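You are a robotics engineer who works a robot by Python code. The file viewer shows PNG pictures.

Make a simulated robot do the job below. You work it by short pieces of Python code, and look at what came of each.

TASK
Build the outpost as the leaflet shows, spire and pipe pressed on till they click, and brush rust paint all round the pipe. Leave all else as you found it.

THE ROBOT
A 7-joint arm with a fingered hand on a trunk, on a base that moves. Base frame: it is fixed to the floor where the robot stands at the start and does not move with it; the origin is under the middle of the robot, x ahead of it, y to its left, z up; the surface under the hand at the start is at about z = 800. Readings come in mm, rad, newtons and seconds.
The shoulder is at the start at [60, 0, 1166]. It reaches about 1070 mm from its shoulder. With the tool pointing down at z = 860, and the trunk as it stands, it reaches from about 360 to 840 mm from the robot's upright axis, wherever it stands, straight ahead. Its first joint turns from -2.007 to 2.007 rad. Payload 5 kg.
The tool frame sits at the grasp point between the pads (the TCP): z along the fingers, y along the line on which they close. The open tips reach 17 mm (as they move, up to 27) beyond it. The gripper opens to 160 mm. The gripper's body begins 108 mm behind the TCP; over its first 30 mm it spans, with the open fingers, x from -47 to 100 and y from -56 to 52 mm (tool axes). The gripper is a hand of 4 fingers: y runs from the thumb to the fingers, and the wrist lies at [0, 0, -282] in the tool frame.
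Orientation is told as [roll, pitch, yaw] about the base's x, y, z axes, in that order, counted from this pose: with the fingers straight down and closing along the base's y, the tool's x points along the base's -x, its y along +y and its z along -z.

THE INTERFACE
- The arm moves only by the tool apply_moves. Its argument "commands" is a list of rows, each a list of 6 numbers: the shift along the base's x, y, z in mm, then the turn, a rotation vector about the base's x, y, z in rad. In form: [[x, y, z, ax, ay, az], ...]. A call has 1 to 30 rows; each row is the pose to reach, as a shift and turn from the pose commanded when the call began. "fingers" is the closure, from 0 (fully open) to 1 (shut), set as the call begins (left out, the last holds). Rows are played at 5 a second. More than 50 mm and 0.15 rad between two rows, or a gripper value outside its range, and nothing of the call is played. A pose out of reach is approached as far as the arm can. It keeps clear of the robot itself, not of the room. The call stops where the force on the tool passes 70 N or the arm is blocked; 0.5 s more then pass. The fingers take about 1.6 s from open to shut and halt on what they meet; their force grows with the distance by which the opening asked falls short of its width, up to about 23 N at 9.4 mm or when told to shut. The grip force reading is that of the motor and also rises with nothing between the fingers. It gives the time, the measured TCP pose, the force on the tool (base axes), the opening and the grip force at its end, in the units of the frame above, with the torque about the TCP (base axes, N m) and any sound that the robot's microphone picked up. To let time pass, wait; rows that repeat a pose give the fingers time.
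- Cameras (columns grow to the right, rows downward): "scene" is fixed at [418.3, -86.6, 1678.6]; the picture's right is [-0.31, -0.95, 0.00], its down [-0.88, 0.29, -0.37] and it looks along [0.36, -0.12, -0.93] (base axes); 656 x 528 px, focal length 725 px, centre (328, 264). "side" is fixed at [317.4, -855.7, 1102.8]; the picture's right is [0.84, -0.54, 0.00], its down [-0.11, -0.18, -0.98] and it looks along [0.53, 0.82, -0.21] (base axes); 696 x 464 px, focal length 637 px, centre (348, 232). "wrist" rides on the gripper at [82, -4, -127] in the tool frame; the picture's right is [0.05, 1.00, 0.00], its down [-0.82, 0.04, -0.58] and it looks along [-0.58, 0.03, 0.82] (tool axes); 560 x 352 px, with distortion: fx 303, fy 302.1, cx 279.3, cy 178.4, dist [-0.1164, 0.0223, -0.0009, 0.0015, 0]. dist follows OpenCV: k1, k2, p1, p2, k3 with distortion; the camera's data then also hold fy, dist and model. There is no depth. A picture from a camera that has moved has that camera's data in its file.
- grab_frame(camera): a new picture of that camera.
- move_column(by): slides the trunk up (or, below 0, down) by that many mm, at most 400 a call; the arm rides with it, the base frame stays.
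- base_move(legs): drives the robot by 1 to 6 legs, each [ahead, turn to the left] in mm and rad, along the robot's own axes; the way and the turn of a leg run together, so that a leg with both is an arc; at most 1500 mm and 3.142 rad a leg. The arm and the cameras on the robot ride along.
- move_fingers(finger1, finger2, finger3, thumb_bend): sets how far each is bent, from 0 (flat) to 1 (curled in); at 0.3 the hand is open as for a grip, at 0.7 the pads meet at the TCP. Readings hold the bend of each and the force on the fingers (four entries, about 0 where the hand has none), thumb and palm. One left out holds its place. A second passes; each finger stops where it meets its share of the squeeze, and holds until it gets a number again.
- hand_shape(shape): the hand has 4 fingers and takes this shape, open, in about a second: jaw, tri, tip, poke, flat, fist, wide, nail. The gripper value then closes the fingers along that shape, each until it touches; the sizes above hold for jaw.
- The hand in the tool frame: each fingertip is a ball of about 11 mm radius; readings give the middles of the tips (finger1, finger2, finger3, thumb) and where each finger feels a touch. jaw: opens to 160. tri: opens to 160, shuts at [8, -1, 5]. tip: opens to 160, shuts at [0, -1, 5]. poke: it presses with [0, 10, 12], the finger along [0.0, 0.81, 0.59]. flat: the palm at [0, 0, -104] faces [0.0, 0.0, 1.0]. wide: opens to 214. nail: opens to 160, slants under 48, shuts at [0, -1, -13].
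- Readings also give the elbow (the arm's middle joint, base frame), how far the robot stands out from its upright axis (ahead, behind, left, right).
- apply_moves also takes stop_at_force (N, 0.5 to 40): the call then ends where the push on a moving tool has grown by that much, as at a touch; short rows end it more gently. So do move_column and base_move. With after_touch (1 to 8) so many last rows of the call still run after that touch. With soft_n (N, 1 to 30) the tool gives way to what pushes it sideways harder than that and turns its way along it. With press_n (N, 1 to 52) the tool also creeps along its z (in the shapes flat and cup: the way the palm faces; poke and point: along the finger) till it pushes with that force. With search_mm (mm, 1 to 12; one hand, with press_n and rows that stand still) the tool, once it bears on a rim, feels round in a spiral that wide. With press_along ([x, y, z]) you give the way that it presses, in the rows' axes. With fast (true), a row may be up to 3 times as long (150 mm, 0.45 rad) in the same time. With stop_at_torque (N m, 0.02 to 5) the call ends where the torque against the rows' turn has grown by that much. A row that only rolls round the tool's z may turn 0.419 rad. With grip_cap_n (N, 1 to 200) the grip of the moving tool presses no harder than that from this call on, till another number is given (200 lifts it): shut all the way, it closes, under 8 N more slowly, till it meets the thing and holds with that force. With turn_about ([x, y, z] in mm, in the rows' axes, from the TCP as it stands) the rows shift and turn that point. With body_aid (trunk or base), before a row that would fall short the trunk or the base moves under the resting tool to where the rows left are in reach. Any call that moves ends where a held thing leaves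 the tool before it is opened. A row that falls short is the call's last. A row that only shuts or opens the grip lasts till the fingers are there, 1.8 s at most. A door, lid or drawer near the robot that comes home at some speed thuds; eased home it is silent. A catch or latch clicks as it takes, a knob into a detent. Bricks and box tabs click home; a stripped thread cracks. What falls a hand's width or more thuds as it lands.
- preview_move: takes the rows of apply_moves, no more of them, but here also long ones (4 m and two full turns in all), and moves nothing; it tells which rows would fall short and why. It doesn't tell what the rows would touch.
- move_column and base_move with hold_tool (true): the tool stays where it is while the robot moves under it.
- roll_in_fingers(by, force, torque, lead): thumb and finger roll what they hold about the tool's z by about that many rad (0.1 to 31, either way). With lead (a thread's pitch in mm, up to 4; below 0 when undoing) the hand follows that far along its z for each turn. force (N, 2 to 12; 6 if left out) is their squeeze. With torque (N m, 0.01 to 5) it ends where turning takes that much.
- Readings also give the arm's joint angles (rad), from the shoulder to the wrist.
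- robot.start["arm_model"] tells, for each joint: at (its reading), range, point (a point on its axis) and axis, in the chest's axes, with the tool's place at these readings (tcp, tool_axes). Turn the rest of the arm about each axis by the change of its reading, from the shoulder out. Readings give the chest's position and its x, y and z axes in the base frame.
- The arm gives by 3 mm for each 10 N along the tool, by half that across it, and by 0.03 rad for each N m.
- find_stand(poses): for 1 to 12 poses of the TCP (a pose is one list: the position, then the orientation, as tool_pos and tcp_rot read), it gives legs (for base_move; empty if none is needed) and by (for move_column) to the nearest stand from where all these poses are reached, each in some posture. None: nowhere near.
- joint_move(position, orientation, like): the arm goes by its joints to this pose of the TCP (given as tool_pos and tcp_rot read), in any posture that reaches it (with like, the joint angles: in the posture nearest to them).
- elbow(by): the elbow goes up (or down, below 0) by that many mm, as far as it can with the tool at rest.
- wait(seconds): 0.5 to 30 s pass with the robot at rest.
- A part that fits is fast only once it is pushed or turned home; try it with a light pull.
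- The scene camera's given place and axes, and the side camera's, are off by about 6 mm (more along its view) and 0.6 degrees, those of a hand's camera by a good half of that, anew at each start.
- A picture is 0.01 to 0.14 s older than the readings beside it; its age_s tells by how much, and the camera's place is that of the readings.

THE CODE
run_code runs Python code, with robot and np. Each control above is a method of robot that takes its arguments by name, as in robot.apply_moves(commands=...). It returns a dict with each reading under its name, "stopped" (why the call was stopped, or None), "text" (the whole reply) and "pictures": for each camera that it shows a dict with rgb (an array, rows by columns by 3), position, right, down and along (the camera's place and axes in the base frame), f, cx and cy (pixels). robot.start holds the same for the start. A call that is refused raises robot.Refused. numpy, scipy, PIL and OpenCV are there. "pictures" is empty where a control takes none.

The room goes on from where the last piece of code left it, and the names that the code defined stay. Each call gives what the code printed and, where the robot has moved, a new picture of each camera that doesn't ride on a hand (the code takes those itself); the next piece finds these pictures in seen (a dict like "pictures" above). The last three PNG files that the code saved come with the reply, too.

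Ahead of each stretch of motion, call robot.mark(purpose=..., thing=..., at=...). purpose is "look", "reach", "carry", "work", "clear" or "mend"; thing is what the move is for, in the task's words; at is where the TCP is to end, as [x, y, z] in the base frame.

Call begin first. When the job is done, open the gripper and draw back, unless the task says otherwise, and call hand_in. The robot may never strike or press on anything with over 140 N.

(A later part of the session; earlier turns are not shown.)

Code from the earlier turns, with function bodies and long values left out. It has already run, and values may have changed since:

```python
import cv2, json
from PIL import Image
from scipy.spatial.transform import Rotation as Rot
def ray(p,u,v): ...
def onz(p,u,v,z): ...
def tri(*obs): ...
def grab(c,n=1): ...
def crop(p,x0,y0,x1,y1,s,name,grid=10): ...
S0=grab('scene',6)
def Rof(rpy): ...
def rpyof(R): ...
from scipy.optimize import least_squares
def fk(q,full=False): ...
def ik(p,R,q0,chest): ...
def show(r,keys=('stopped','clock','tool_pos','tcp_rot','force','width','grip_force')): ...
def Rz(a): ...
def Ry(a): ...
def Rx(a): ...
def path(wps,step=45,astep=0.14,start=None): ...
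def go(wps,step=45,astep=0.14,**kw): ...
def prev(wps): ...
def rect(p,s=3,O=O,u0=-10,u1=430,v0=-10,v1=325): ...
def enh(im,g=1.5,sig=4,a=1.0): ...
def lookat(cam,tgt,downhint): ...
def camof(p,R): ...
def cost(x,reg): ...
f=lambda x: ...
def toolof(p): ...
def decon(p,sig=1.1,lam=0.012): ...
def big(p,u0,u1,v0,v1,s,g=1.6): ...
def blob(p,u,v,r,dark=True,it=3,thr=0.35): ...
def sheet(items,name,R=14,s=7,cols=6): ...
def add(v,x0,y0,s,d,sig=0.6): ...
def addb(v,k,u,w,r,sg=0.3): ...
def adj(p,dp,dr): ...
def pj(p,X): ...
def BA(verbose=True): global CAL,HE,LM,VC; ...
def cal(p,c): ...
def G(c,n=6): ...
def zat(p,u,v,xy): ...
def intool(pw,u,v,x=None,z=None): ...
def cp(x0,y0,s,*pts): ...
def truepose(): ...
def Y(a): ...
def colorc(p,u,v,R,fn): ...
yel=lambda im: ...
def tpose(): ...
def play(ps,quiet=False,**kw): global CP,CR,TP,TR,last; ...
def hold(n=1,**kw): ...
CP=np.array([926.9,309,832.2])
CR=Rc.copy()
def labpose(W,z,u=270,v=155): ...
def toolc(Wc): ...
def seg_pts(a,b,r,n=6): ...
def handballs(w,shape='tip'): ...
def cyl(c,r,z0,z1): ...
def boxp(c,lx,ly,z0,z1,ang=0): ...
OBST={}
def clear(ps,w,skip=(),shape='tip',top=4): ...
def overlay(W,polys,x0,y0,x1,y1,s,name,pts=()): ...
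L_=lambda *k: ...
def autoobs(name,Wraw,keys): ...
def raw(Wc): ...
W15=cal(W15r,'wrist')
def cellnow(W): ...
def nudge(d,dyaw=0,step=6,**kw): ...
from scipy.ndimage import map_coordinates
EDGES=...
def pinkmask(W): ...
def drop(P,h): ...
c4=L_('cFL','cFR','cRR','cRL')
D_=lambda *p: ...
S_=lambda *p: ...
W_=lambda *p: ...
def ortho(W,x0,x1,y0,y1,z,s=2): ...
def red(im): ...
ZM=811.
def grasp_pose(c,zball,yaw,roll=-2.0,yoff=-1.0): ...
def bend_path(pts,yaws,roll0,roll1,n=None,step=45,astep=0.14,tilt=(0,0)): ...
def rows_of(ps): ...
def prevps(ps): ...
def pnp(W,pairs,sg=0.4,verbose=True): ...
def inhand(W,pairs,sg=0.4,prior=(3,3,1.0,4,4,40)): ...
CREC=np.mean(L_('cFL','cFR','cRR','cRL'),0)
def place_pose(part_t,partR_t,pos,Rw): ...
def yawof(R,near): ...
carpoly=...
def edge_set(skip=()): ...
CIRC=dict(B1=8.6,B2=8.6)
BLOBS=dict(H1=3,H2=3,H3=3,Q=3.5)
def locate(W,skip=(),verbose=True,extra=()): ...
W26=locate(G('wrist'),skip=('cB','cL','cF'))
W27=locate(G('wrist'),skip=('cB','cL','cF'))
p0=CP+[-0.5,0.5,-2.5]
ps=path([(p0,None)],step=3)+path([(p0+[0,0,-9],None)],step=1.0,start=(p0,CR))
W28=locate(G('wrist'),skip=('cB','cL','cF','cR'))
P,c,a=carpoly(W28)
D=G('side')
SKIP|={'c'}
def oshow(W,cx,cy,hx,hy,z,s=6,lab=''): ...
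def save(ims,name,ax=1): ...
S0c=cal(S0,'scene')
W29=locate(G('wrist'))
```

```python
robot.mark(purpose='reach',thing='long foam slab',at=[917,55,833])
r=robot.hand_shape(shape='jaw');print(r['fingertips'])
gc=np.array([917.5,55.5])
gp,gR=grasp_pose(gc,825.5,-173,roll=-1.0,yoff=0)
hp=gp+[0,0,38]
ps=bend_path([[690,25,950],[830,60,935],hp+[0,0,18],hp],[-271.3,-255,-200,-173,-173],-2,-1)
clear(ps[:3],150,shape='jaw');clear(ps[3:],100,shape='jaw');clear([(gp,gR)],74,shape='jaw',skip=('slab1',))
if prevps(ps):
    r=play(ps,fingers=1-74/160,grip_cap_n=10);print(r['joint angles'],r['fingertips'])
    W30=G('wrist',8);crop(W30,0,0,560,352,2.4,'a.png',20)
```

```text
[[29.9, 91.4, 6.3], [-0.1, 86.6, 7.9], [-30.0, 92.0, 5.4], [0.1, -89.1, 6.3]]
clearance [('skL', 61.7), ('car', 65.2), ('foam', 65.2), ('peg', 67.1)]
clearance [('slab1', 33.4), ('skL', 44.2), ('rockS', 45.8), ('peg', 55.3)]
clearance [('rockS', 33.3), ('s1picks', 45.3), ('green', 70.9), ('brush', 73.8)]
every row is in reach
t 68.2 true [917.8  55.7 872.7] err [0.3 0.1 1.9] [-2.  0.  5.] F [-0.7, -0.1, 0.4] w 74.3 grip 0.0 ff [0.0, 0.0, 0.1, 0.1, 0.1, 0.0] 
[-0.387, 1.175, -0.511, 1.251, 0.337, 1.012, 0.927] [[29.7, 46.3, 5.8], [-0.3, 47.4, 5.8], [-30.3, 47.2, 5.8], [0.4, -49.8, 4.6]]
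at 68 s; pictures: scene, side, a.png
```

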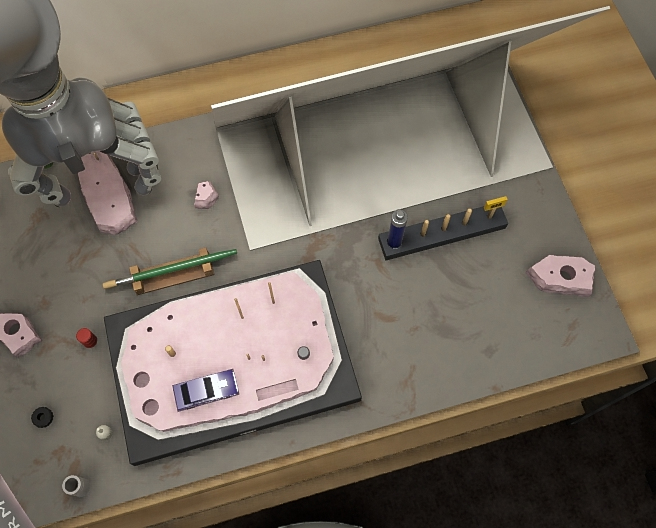

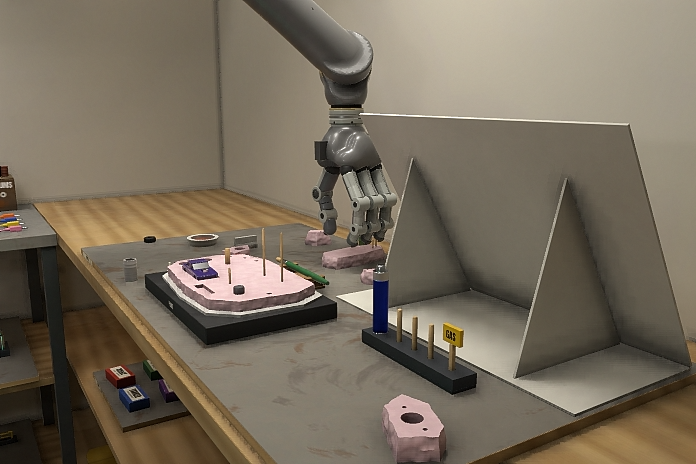

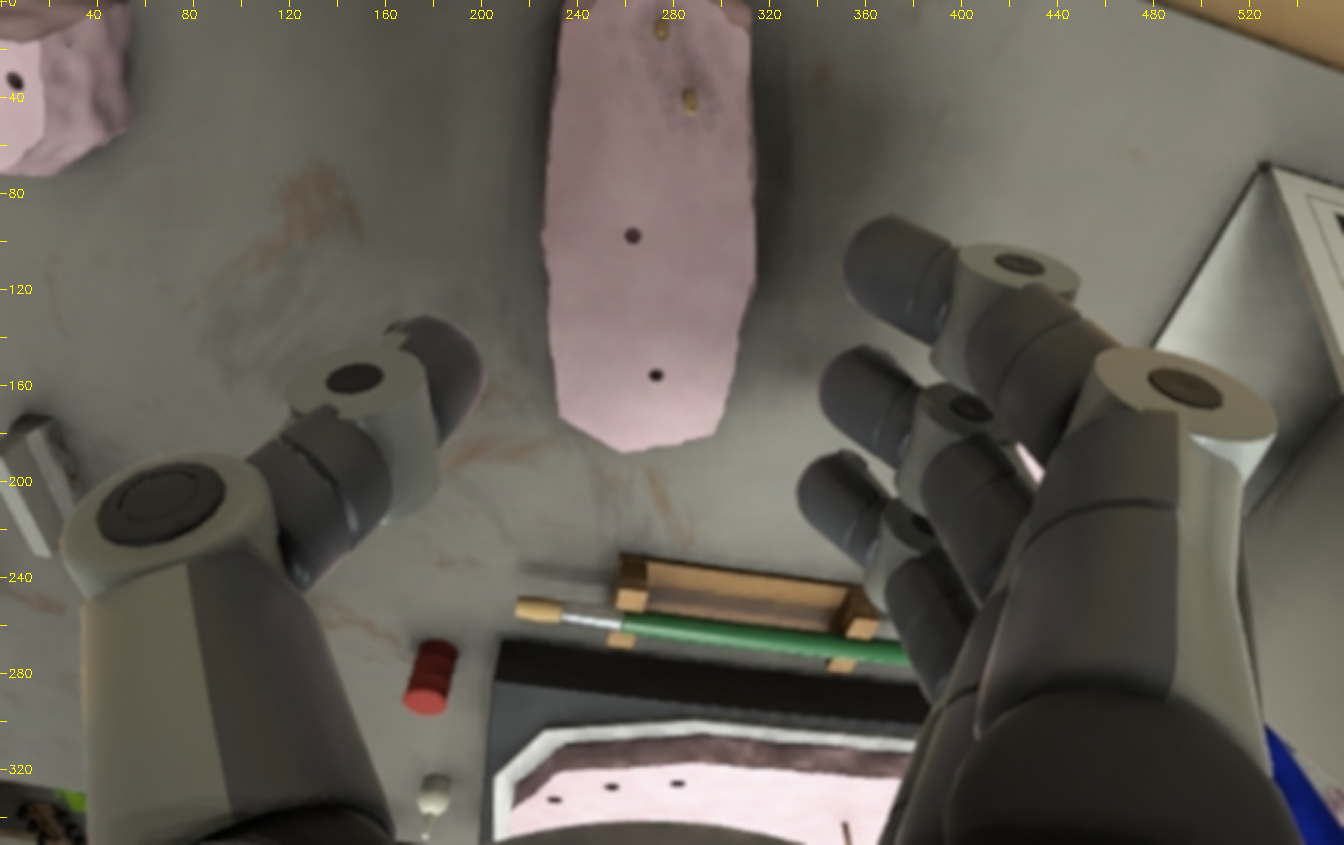

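```python
def holes(W,Ps,rmm=2.2,show=True):
    out=[]
    for P in Ps:
        u,v=pj(W,P)[0];rp=rmm*303/np.linalg.norm(np.array(P)-W['position'])*1.1+1.3
        u,v=blob(W,u,v,rp+2.5,it=2);u,v=blob(W,u,v,rp);out.append((u,v))
    return out
H1_=[LM['s1a'].copy(),LM['s1b'].copy()]
W30c=pnp(W30,list(zip(H1_,holes(W30,H1_))),0.2)
err=toolc(W30c)[0]-CP;print(err)
r=go([(gp-err*[0.8,0.8,0.5],gR)],step=12)
W31=G('wrist');W31c=pnp(W31,list(zip(H1_,holes(W31,H1_))),0.2);print(toolc(W31c)[0],gp)
r=hold(1,fingers=1.0,grip_cap_n=10);print(r['fingertips'])
W32=G('wrist');print(holes(W31,H1_),holes(W32,H1_))
robot.mark(purpose='carry',thing='long foam slab',at=[699,-92,880])
r=go([(CP+[0,0,16],None)],step=8);print(r['fingertips'])
W33=G('wrist');crop(W33,150,0,420,240,4.5,'a.png');
```

```text
pnp [ 0.6 -1.3 -0. ] [[0.1, -0.1], [-0.1, 0.0]]
[ 1.  -1.2  1.8]
t 69.4 true [916.7  56.4 834. ] err [-0.  -0.2  2.1] [-3. -1.  1.] F [-0.2, 0.0, 1.2] w 74.3 grip 0.1 ff [0.0, 0.0, 0.0, 0.1, 0.0, 0.0] 
pnp [ 1.7 -1.3 -0.7] [[-0.1, -0.0], [0.1, 0.0]]
[918.4  55.  833.3] [917.5  55.6 832.8]
t 71.1 true [918.5  55.6 834.8] err [ 1.8 -1.   2.9] [-4. -1.  3.] F [0.4, 0.2, 0.5] w 47.2 grip 9.7 ff [1.6, 1.9, 1.0, 0.0, 4.5, 0.0] 
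   >> mean force: [0.16, 0.11, 0.13]
   >> touch: [[29.0, 22.9, 6.9], [1.1, 26.2, 7.8], [-28.8, 23.0, 8.3], [0.4, -28.1, 6.0]]
[[30.3, 32.5, 7.0], [0.0, 34.9, 6.6], [-29.8, 32.1, 6.7], [-0.7, -38.0, 3.5]]
[(262.21099676717193, 127.39959557450315), (273.9744382669342, 192.84064216863507)] [(261.6102904748247, 126.6223436155511), (273.7395464548847, 191.9376774152394)]
t 72.0 true [917.   57.2 850. ] err [0.3 0.6 2.1] [-2. -2.  3.] F [0.4, 0.0, 0.3] w 45.8 grip 10.0 ff [2.9, 3.6, 2.8, 0.0, 9.4, 0.0] 
   >> touch: [[28.5, 23.6, 8.3], [0.6, 26.1, 7.5], [-29.3, 23.1, 7.5], [1.1, -28.0, 6.2]]
[[30.3, 32.3, 7.7], [0.0, 34.9, 6.6], [-30.1, 32.0, 6.4], [0.3, -36.6, 4.0]]
at 72 s; pictures: scene, side, a.png
```

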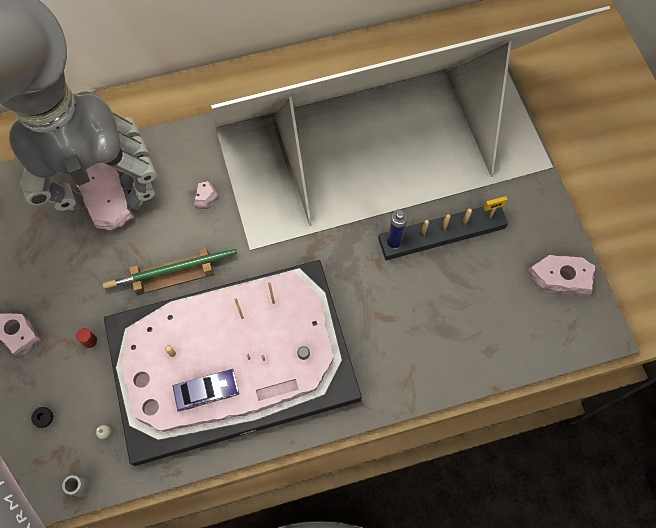

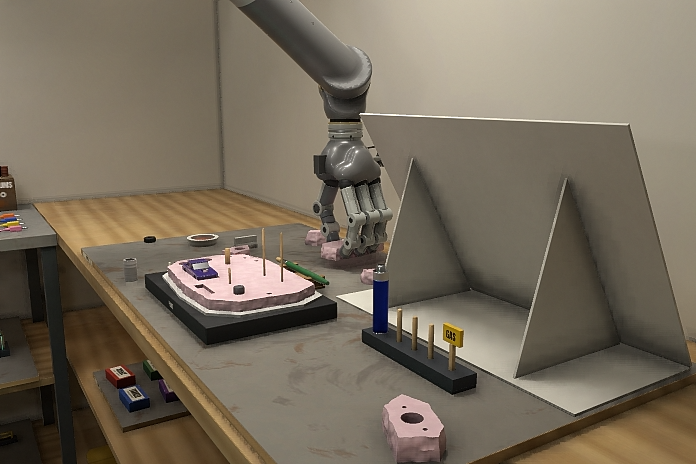

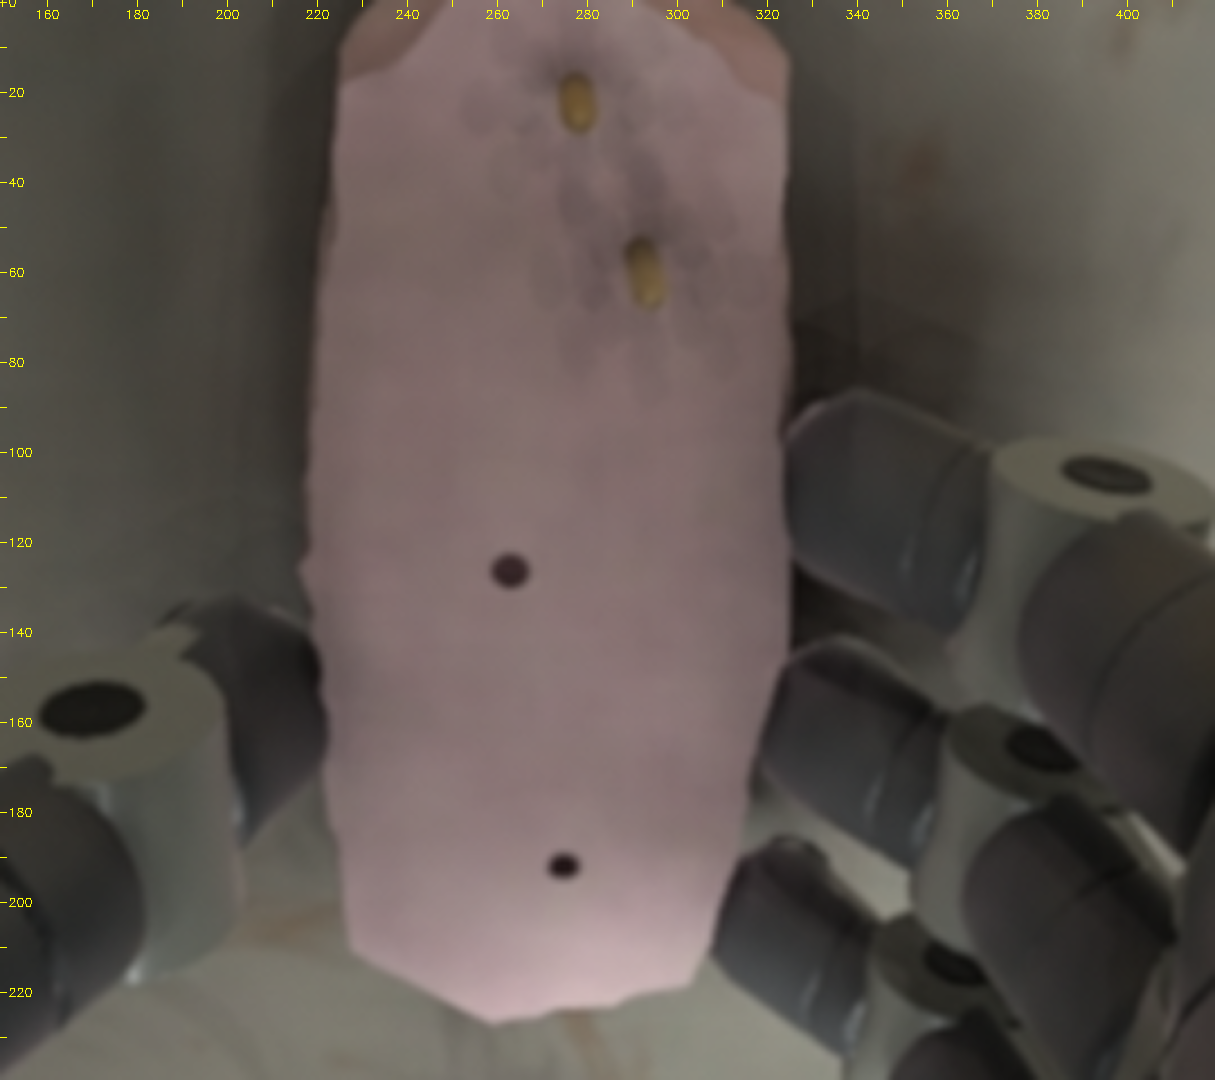

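```python
def inhand2(W,pairs,p0,R0_,sg=0.2,prior=(2,2,0.5,5,5,40)):
    P=np.array([p for p,_ in pairs]);U=np.array([u for _,u in pairs])
    def cam(x):
        R=Rot.from_rotvec(x[3:]/1000).as_matrix()@R0_;return cal(camof(p0+x[:3],R),'wrist'),p0+x[:3],R
    s=least_squares(lambda x:np.r_[x/np.array(prior),((pj(cam(x)[0],P)-U)/sg).ravel()],np.zeros(6),loss='soft_l1')
    c,p,R=cam(s.x);print('inhand',s.x,(pj(c,P)-U).round(1).tolist());return p,R
def holes_at(W,uvs,rp=5.5): return [blob(W,*blob(W,u,v,rp+2),rp) for u,v in uvs]
p31,R31=toolc(W31c)
uvh=holes_at(W33,[(262,126.5),(274,192)])
p,R=inhand2(W33,list(zip(H1_,uvh)),p31,R31)
class Part: pass
def mkpart(p,R,hs,zb):
    """holes (top) and up axis in the tool frame"""
    o=Part();o.top=[R.T@(h-p) for h in hs];o.up=R.T@np.array([0,0,1.]);o.h=hs[0][2]-zb;o.bot=[t-o.up*o.h for t in o.top];o.p0=p;o.R0=R;return o
def target_two(o,A_,B_,zb):
    """tool pose that puts hole 0 over A_ and hole 1 over B_, the part's bottom at zb"""
    d=o.R0@(o.bot[0]-o.bot[1]);e=A_-B_;a=np.degrees(np.arctan2(e[1],e[0])-np.arctan2(d[1],d[0]));R=Rz(a)@o.R0
    m=(A_+B_)/2;return np.array([m[0],m[1],zb])-R@((o.bot[0]+o.bot[1])/2),R
def report_two(o,W,A_,B_):
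    p,R=toolc(W);b=[p+R@x for x in o.bot];e=[(A_-b[0])[:2],(B_-b[1])[:2]]
    d=b[0]-b[1];t=A_-B_;da=np.degrees(np.arctan2(t[1],t[0])-np.arctan2(d[1],d[0]));da=(da+180)%360-180
    print('bottom z',round(b[0][2],1),round(b[1][2],1),'off',e[0],e[1],'dyaw',round(da,2),'tilt',np.round((R@o.up)[:2]*1000));return np.mean(e,0),da,(b[0][2]+b[1][2])/2,R@o.up
sl=mkpart(p,R,H1_,ZM)
SL,SR=LM['SLt'].copy(),LM['SRt'].copy()
pp,pR=target_two(sl,SL,SR,928);ya=yawof(pR,-90);print(pp,np.degrees(rpyof(pR)))
ps=bend_path([[885,60,905],[780,25,965],[715,-65,968],pp+[0,0,6],pp],[-173,-168,-125,ya-3,ya,ya],-1,-1);ps[-1]=(pp,pR)
for k in('slab1','s1picks'):del OBST[k]
clear(ps,50,shape='jaw')
if prevps(ps):
    r=play(ps)
    W34=locate(G('wrist'));print(holes_at(W34,uvh),uvh);report_two(sl,W34,SL,SR)
    crop(W34,0,0,560,352,2.4,'a.png',20)
    D=G('side');p,R=toolc(W34);overlay(D,[],210,175,330,295,8,'b.png',pts=[p+R@x for x in sl.bot+sl.top]+[SL,SR])
```

```text
inhand [-0.5  0.3  0.2 -0.3  1.1 -1.1] [[-0.0, -0.0], [0.0, 0.1]]
[699.3 -91.1 950.4] [  1.2   0.  -91.4]
clearance [('skR', 29.4), ('skL', 32.7), ('stand', 58.7), ('pkR', 65.9)]
every row is in reach
t 74.9 true [698.5 -89.7 954.7] err [-0.8  1.4  4.3] [ 2.  2. -2.] F [0.2, 0.2, 1.5] w 46.0 grip 9.5 ff [2.9, 3.6, 2.7, 0.0, 9.3, 0.0] 
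   >> touch: [[28.6, 24.2, 7.7], [1.4, 26.0, 7.5], [-28.9, 23.1, 7.3], [1.2, -26.5, 6.5]]
locate [ 0.7 -0.2  0. ] [-0.1  0.2  0. ] [] {'bB': (9, -0.0), 'bF': (9, -0.0), 'bL': (3, -0.1), 'bR': (3, -0.1)}
[(262.9864843377326, 126.45296019504956), (274.8465014915775, 192.03845947732268)] [(262.902449775593, 126.48607474887795), (274.81418986917146, 191.99993290842002)]
bottom z 932.4 932.3 off [ 0.1 -1.3] [ 0.2 -1.3] dyaw 0.14 tilt [ 2. -2.]
at 75 s; pictures: scene, side, a.png, b.png
```

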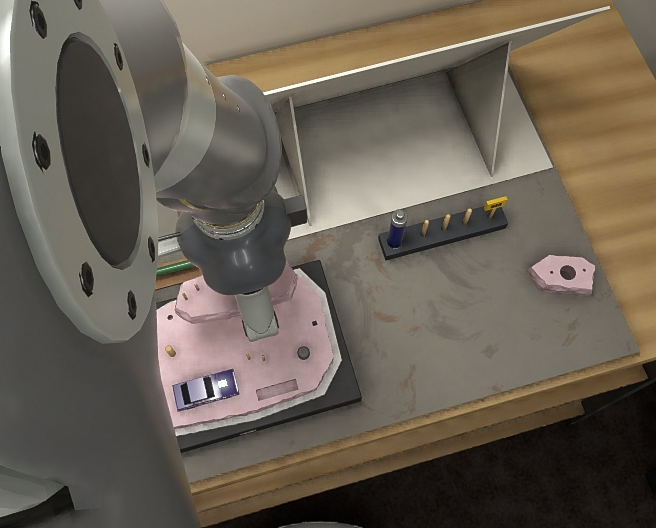

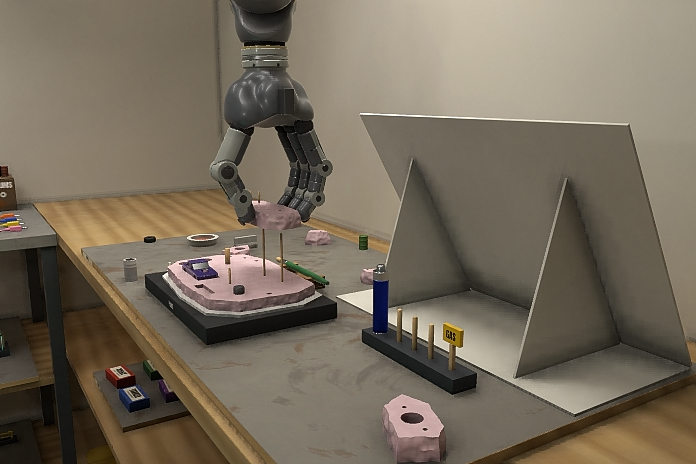

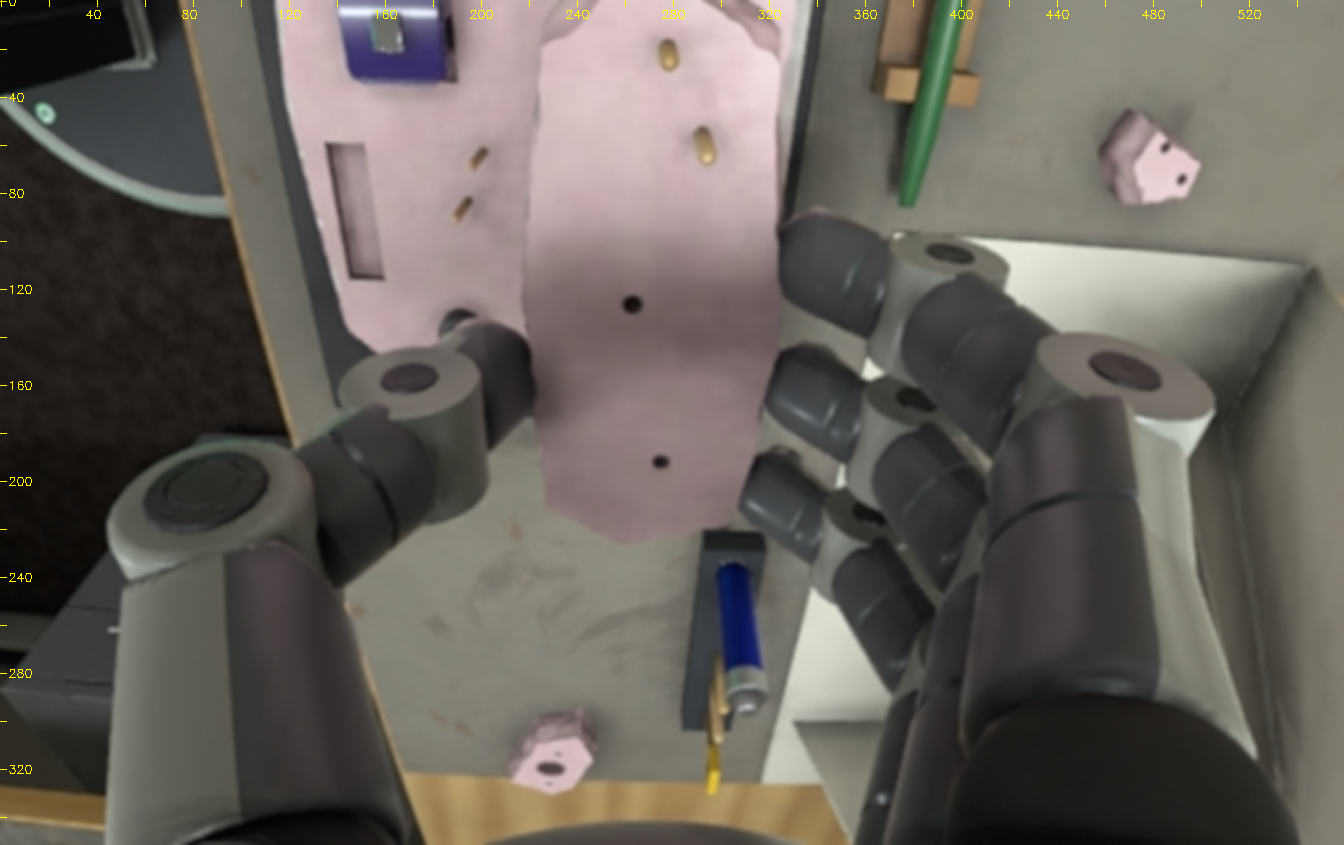

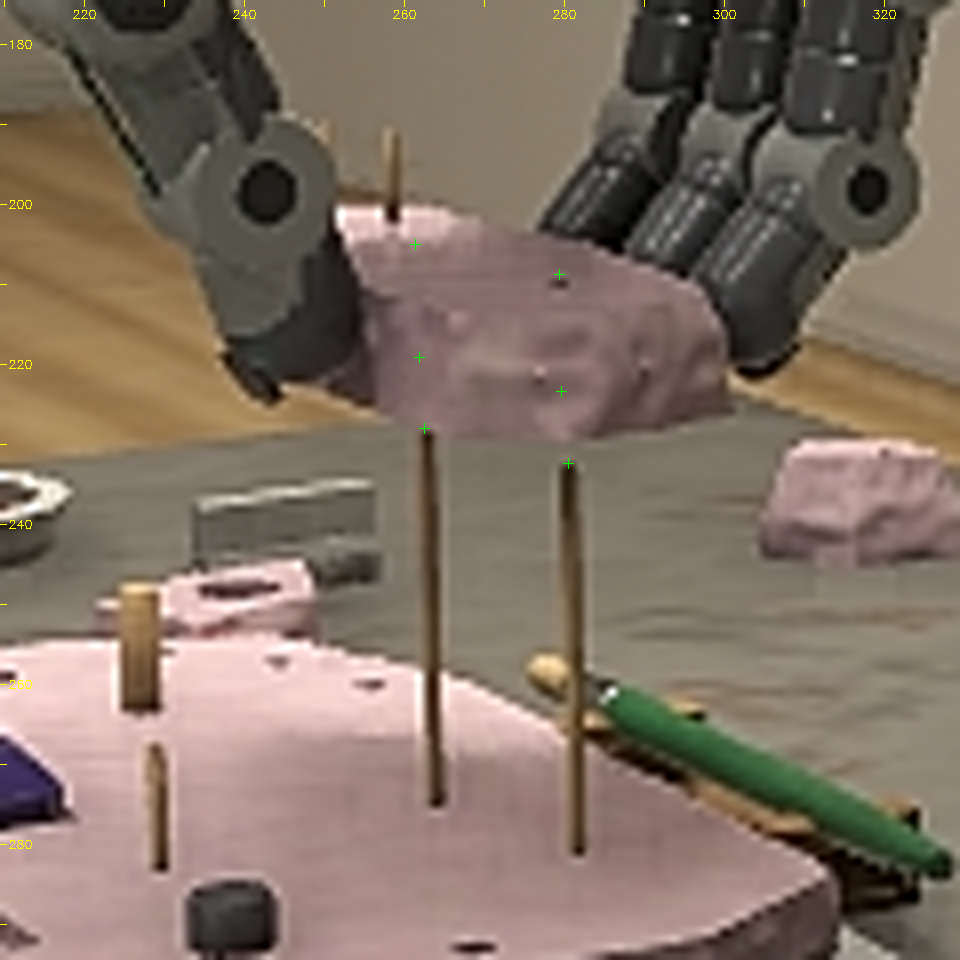

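```python
BLOBS.update(rSa=2.2,s2c=9.5)
W34=locate(G('wrist'));e,da,zb,up=report_two(sl,W34,SL,SR)
p,R=toolc(W34);print(pj(D,p+R@sl.top[1]),blob(D,279.3,209.8,2.2))
r=nudge([*e,922.5-zb],da)
W35=locate(G('wrist'));e,da,zb,up=report_two(sl,W35,SL,SR)
D=G('side');p,R=toolc(W35);print(pj(D,p+R@sl.top[1]),blob(D,*(pj(D,p+R@sl.top[1])[0]+[0,.7]),2.2))
overlay(W35,[L_('bFL','bFR','bRR','bRL')],110,20,520,340,3.2,'a.png',pts=L_('PLt','PRt','PLb','PRb','rSa','rSb','s2c','s2a'))
```

```text
locate [ 0.1 -0.8 -1.3] [ 0.5  0.3 -0.4] [('rSa', -0.1, 0.1), ('s2c', 0.6, -0.1)] {'bB': (9, -0.1), 'bF': (9, -0.1), 'bL': (3, -0.3), 'bR': (3, -0.2)}
bottom z 931.0 930.9 off [ 0.6 -0.8] [ 0.7 -0.8] dyaw 0.11 tilt [ 2. -2.]
[[279.2 209.9]] (279.5, 210.00000000000003)
t 75.6 true [699.7 -91.9 943.9] err [-0.3 -0.   1.9] [ 0.  2. -1.] F [0.2, -0.4, -0.3] w 46.0 grip 10.4 ff [3.0, 3.6, 2.6, 0.0, 9.3, 0.0] 
   >> touch: [[28.5, 23.8, 7.9], [1.1, 25.9, 8.1], [-28.8, 23.8, 7.6], [1.2, -28.0, 5.9]]
locate [-0.3  0.9 -0.8] [ 0.9 -0.3  0.9] [('rSa', -0.1, 0.3), ('s2c', 0.3, -0.1)] {'bB': (9, -0.1), 'bF': (9, -0.1), 'bL': (3, -0.6), 'bR': (3, -0.1)}
bottom z 920.6 920.6 off [ 0.  -0.3] [ 0.  -0.3] dyaw 0.0 tilt [ 2. -1.]
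[[280.  217.5]] (279.23368146214096, 219.24281984334206)
at 76 s; pictures: scene, side, a.png
```

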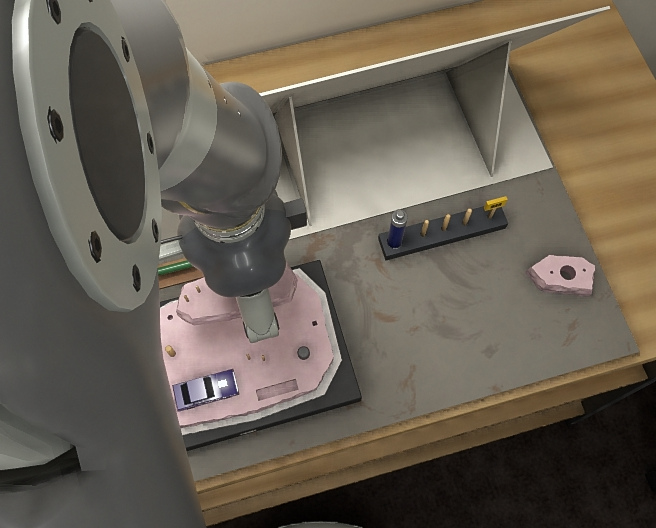

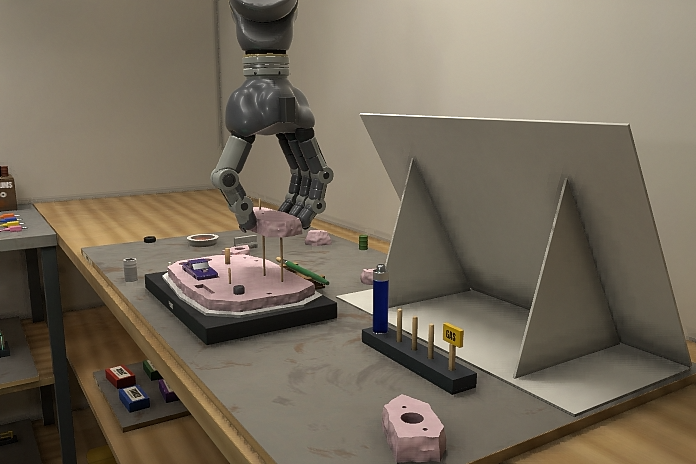

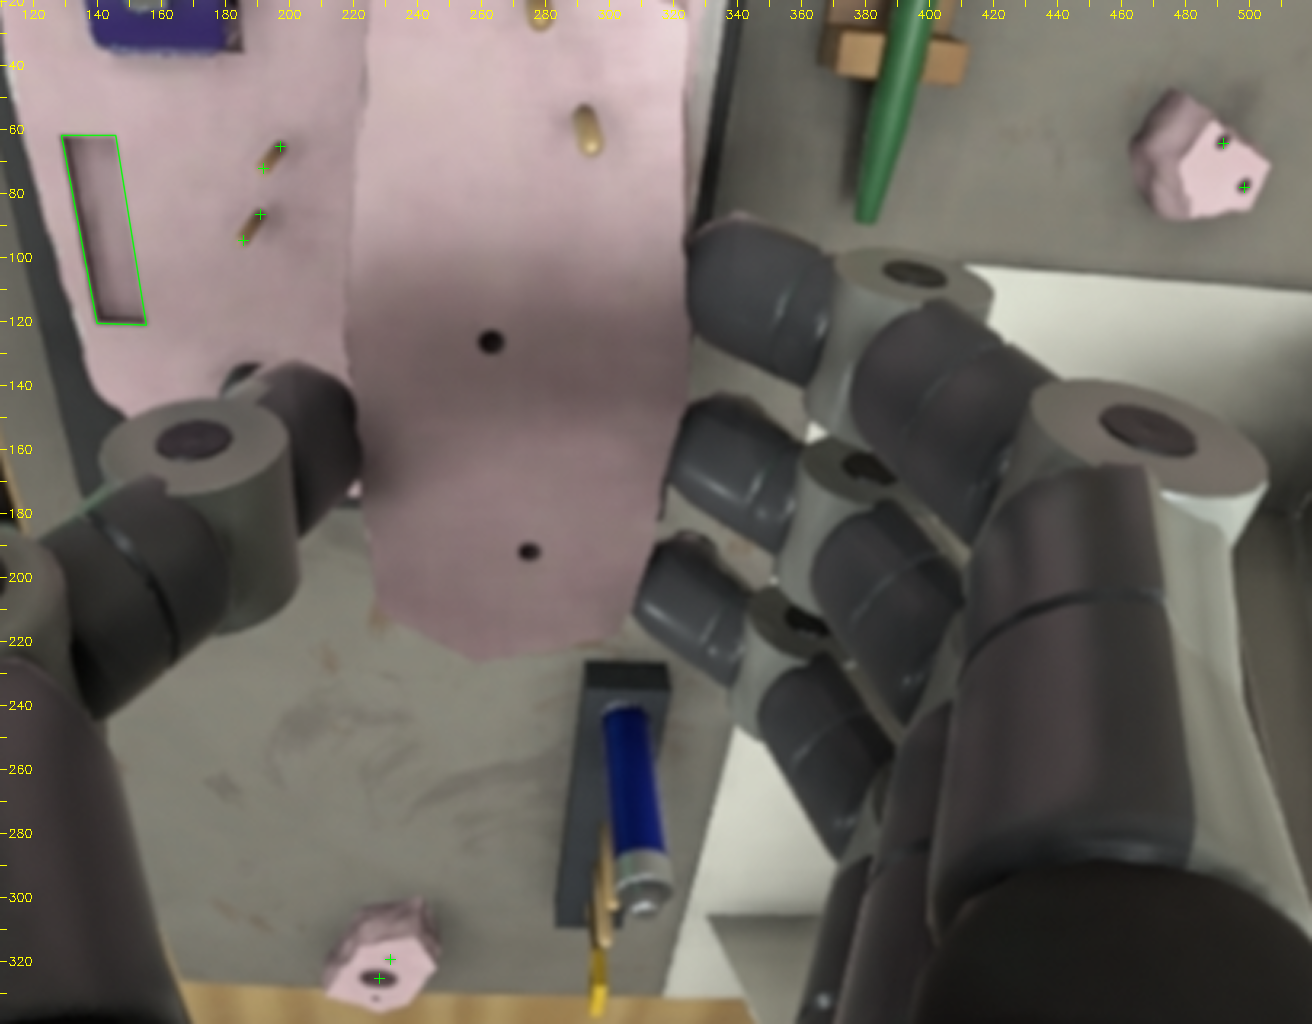

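```python
robot.mark(purpose='work',thing='long foam slab',at=[699,-91,875])
p0=CP+[0,-0.2,-6]
ps=path([(p0,None)],step=1.5)+path([(p0+[0,0,-24],None)],step=4,start=(p0,CR))
r=play(ps,stop_at_force=2.5)
W36=locate(G('wrist'));e,da,zb,up=report_two(sl,W36,SL,SR);print(holes_at(W36,uvh))
crop(W36,150,0,420,240,4.5,'a.png');
```

```text
t 78.5 true [700.7 -91.7 916.5] err [0.8 0.4 0. ] [ 1.  0. -3.] F [-1.3, 0.4, 0.2] w 45.8 grip 10.0 ff [2.9, 3.5, 2.5, 0.0, 9.9, 0.0] STOP stopped in row 11: the force on the tool changed by as much as was ask
   >> touch: [[28.7, 24.5, 7.6], [1.1, 26.5, 7.7], [-29.2, 22.7, 8.2], [0.6, -28.3, 5.6]]
locate [-0.7 -0.  -0.6] [-0.1 -1.  -0. ] [('rSa', -0.1, 0.0)] {'bB': (9, -0.1), 'bF': (9, -0.1), 'bL': (3, -0.4), 'bR': (3, -0.4)}
bottom z 893.5 893.5 off [-0.6  0.6] [-0.5  0.6] dyaw 0.08 tilt [ 1. -1.]
[(264.51246921871507, 126.53306469666443), (274.54926232457717, 193.39078805325656)]
at 78 s; pictures: scene, side, a.png
```

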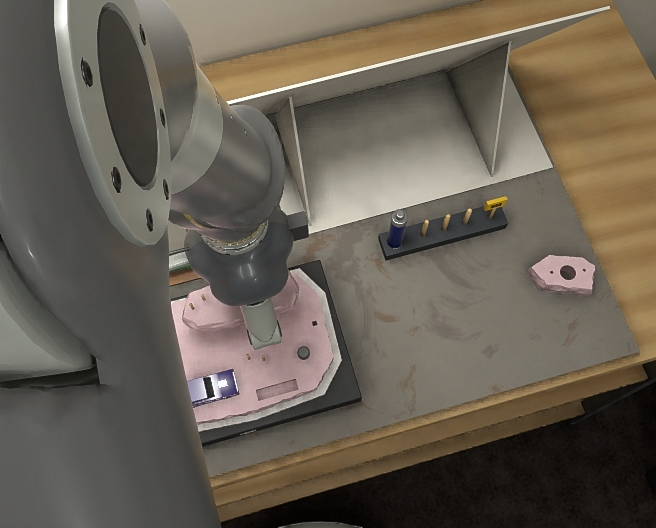

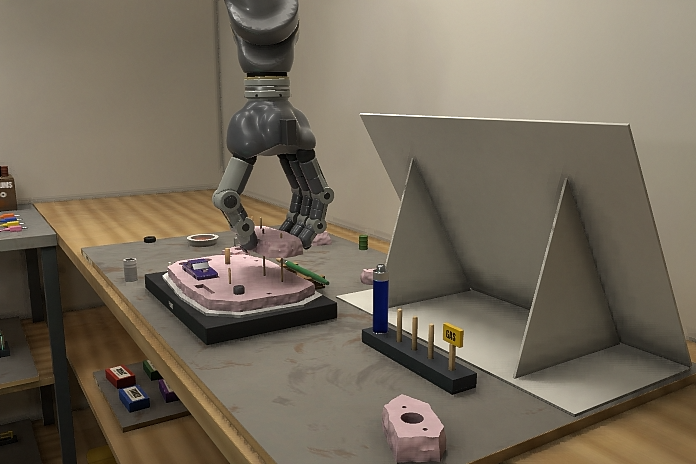

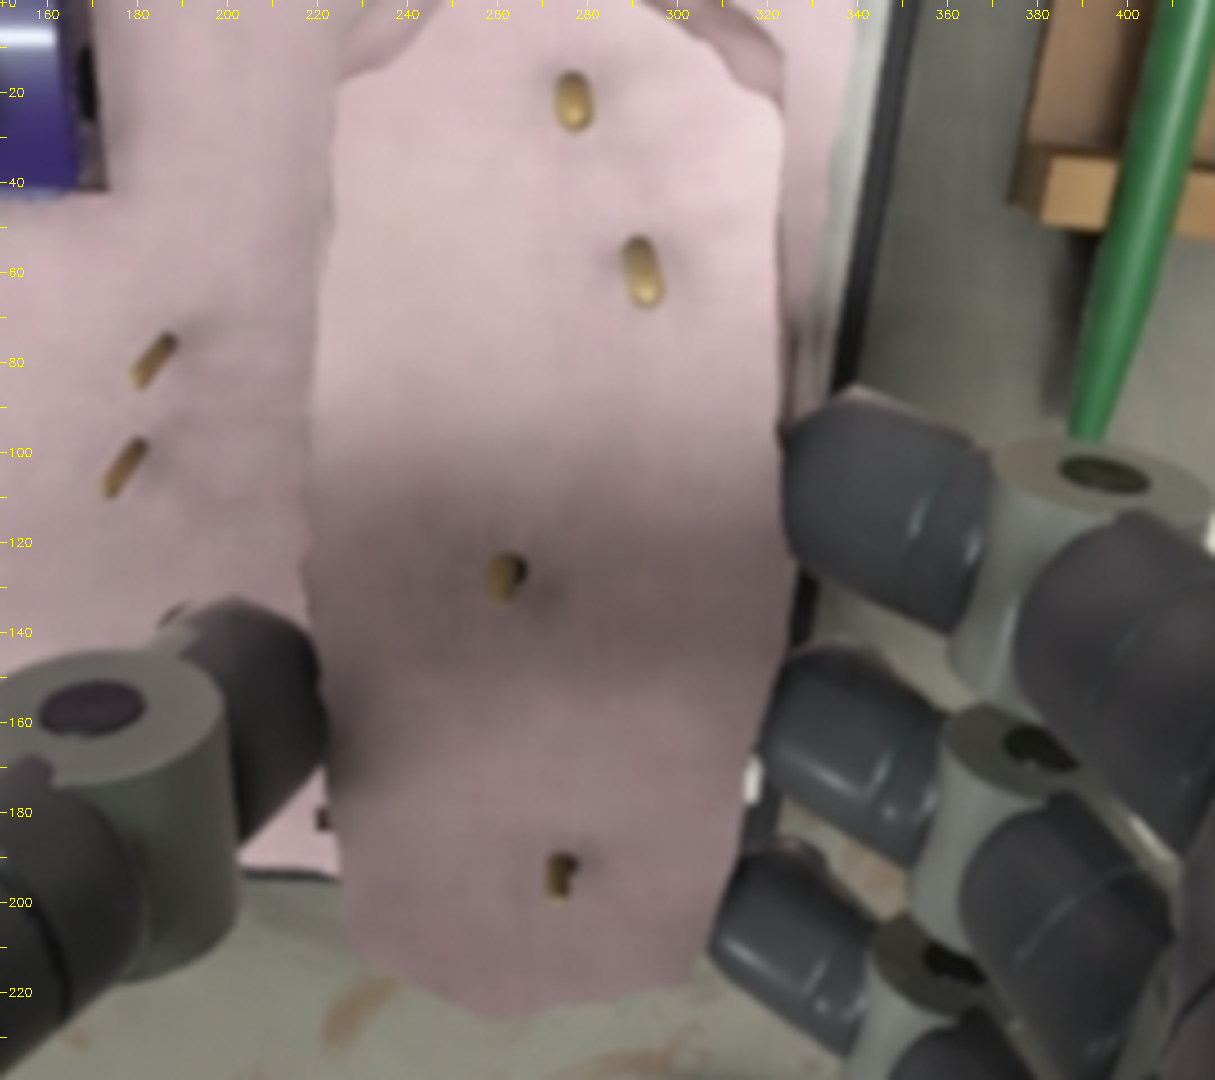

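```python
p0=CP+[-1.0,0.6,-5];p1=p0+[0,0,-31]
ps=path([(p0,None)],step=5)+path([(p1,None)],step=5,start=(p0,CR))+path([(p1+[0,0,-8],None)],step=1.3,start=(p1,CR))
r=play(ps,stop_at_force=4)
W37=locate(G('wrist'));e,da,zb,up=report_two(sl,W37,SL,SR)
D=G('side');crop(D,210,205,330,305,8,'b.png');
```

```text
t 82.4 true [698.9 -91.6 875.2] err [-0.  -0.1  0. ] [ 0.  1. -2.] F [-0.8, 0.5, 1.6] w 45.7 grip 9.8 ff [3.2, 3.7, 2.7, 0.0, 10.1, 0.0] STOP stopped in row 16: the force on the tool changed by as much as was ask
   >> touch: [[29.2, 24.0, 8.3], [0.6, 25.7, 7.5], [-28.7, 23.0, 7.8], [1.1, -28.1, 6.3]]
locate [0.4 0.5 0.6] [-0.2 -0.1  0.1] [('Q', -0.0, 0.0)] {'bB': (9, -0.1), 'bF': (9, -0.0), 'bL': (3, -0.2), 'bR': (3, -0.3)}
bottom z 853.4 853.4 off [-0.1 -0. ] [-0. -0.] dyaw 0.03 tilt [ 1. -0.]
at 82 s; pictures: scene, side, b.png
```

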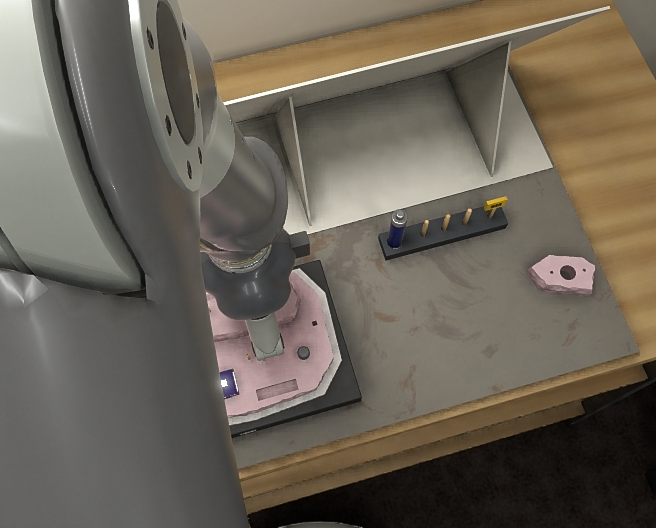

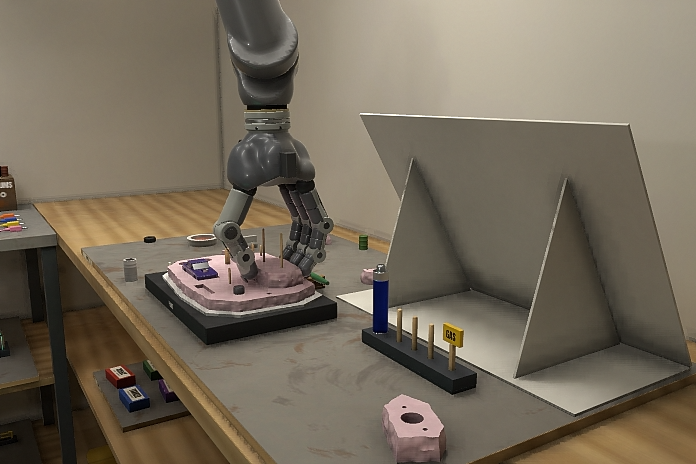

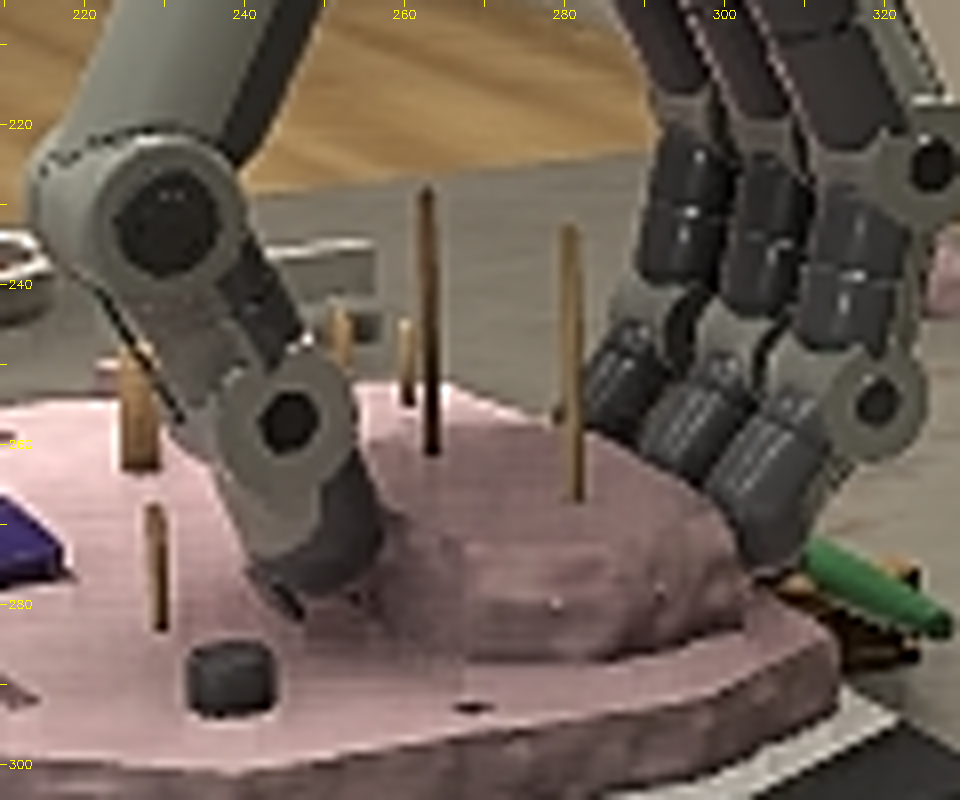

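```python
robot.mark(purpose='clear',thing='long foam slab',at=[699,-92,955])
r=play([(CP.copy(),CR.copy())]*2+path([(CP+[0,0,80],None)],step=20),fingers=1-61/160)
W38=locate(G('wrist'));D38=G('side',8)
OBST['slab1']=boxp((699,-72),52,122,860,872.5,0)
robot.mark(purpose='reach',thing='middle foam slab',at=[637,-468,833])
r=robot.hand_shape(shape='tip')
gc=np.array([637.3,-468.6])
gp,gR=grasp_pose(gc,825.5,-113,roll=-1.5,yoff=-1)
hp=gp+[0,0,35]
ps=bend_path([[660,-200,965],[632,-400,945],hp+[0,0,25],hp],[-91.4,-96,-110,-113,-113],-1,-1.5)
clear(ps[:4],150);clear(ps[4:],100);clear([(gp,gR)],60,skip=('slab2',))
if prevps(ps):
    r=play(ps,fingers=1-60/160,grip_cap_n=8);print(r['joint angles'],r['fingertips'])
    W39=G('wrist',8);crop(W39,0,0,560,352,2.4,'a.png',20)
crop(W38,150,0,420,200,5,'b.png');crop(D38,230,220,320,300,10,'c.png');
```

```text
t 84.9 true [699.5 -92.9 954.6] err [ 0.6 -1.4 -0.6] [-0. -0. -3.] F [0.6, 0.1, -0.2] w 60.0 grip 0.0 ff [0.0, 0.0, 0.0, 0.1, 0.0, 0.0] 
locate [-0.4  0.7 -0.2] [ 1.2 -0.2 -0.1] [('Q', 0.2, 0.0), ('rSa', -0.1, 0.2), ('s2c', 0.4, -0.1)] {'bB': (9, -0.0), 'bF': (9, -0.2), 'bL': (3, -0.6), 'bR': (3, -0.1)}
clearance [('stand', 34.5), ('tower', 40.1), ('skR', 66.9), ('posts', 79.5)]
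clearance [('tower', 36.5), ('slab2', 38.5), ('sign', 49.7), ('rack', 59.8)]
clearance [('rack', 50.0), ('sign', 53.9), ('stand', 54.8), ('posts', 89.4)]
every row is in reach
t 88.5 true [ 638.3 -469.9  870. ] err [ 0.2 -0.9  2.2] [-1. -1.  3.] F [0.0, -0.4, 1.0] w 61.1 grip 0.0 ff [0.1, 0.0, 0.0, 0.0, 0.0, 0.0] 
[0.756, 0.986, -0.183, 1.55, 0.106, 0.705, -0.874] [[29.9, 124.9, -15.5], [0.3, 40.1, 6.2], [-30.3, 124.9, -14.4], [-0.5, -43.8, 3.9]]
at 88 s; pictures: scene, side, a.png, b.png, c.png
```

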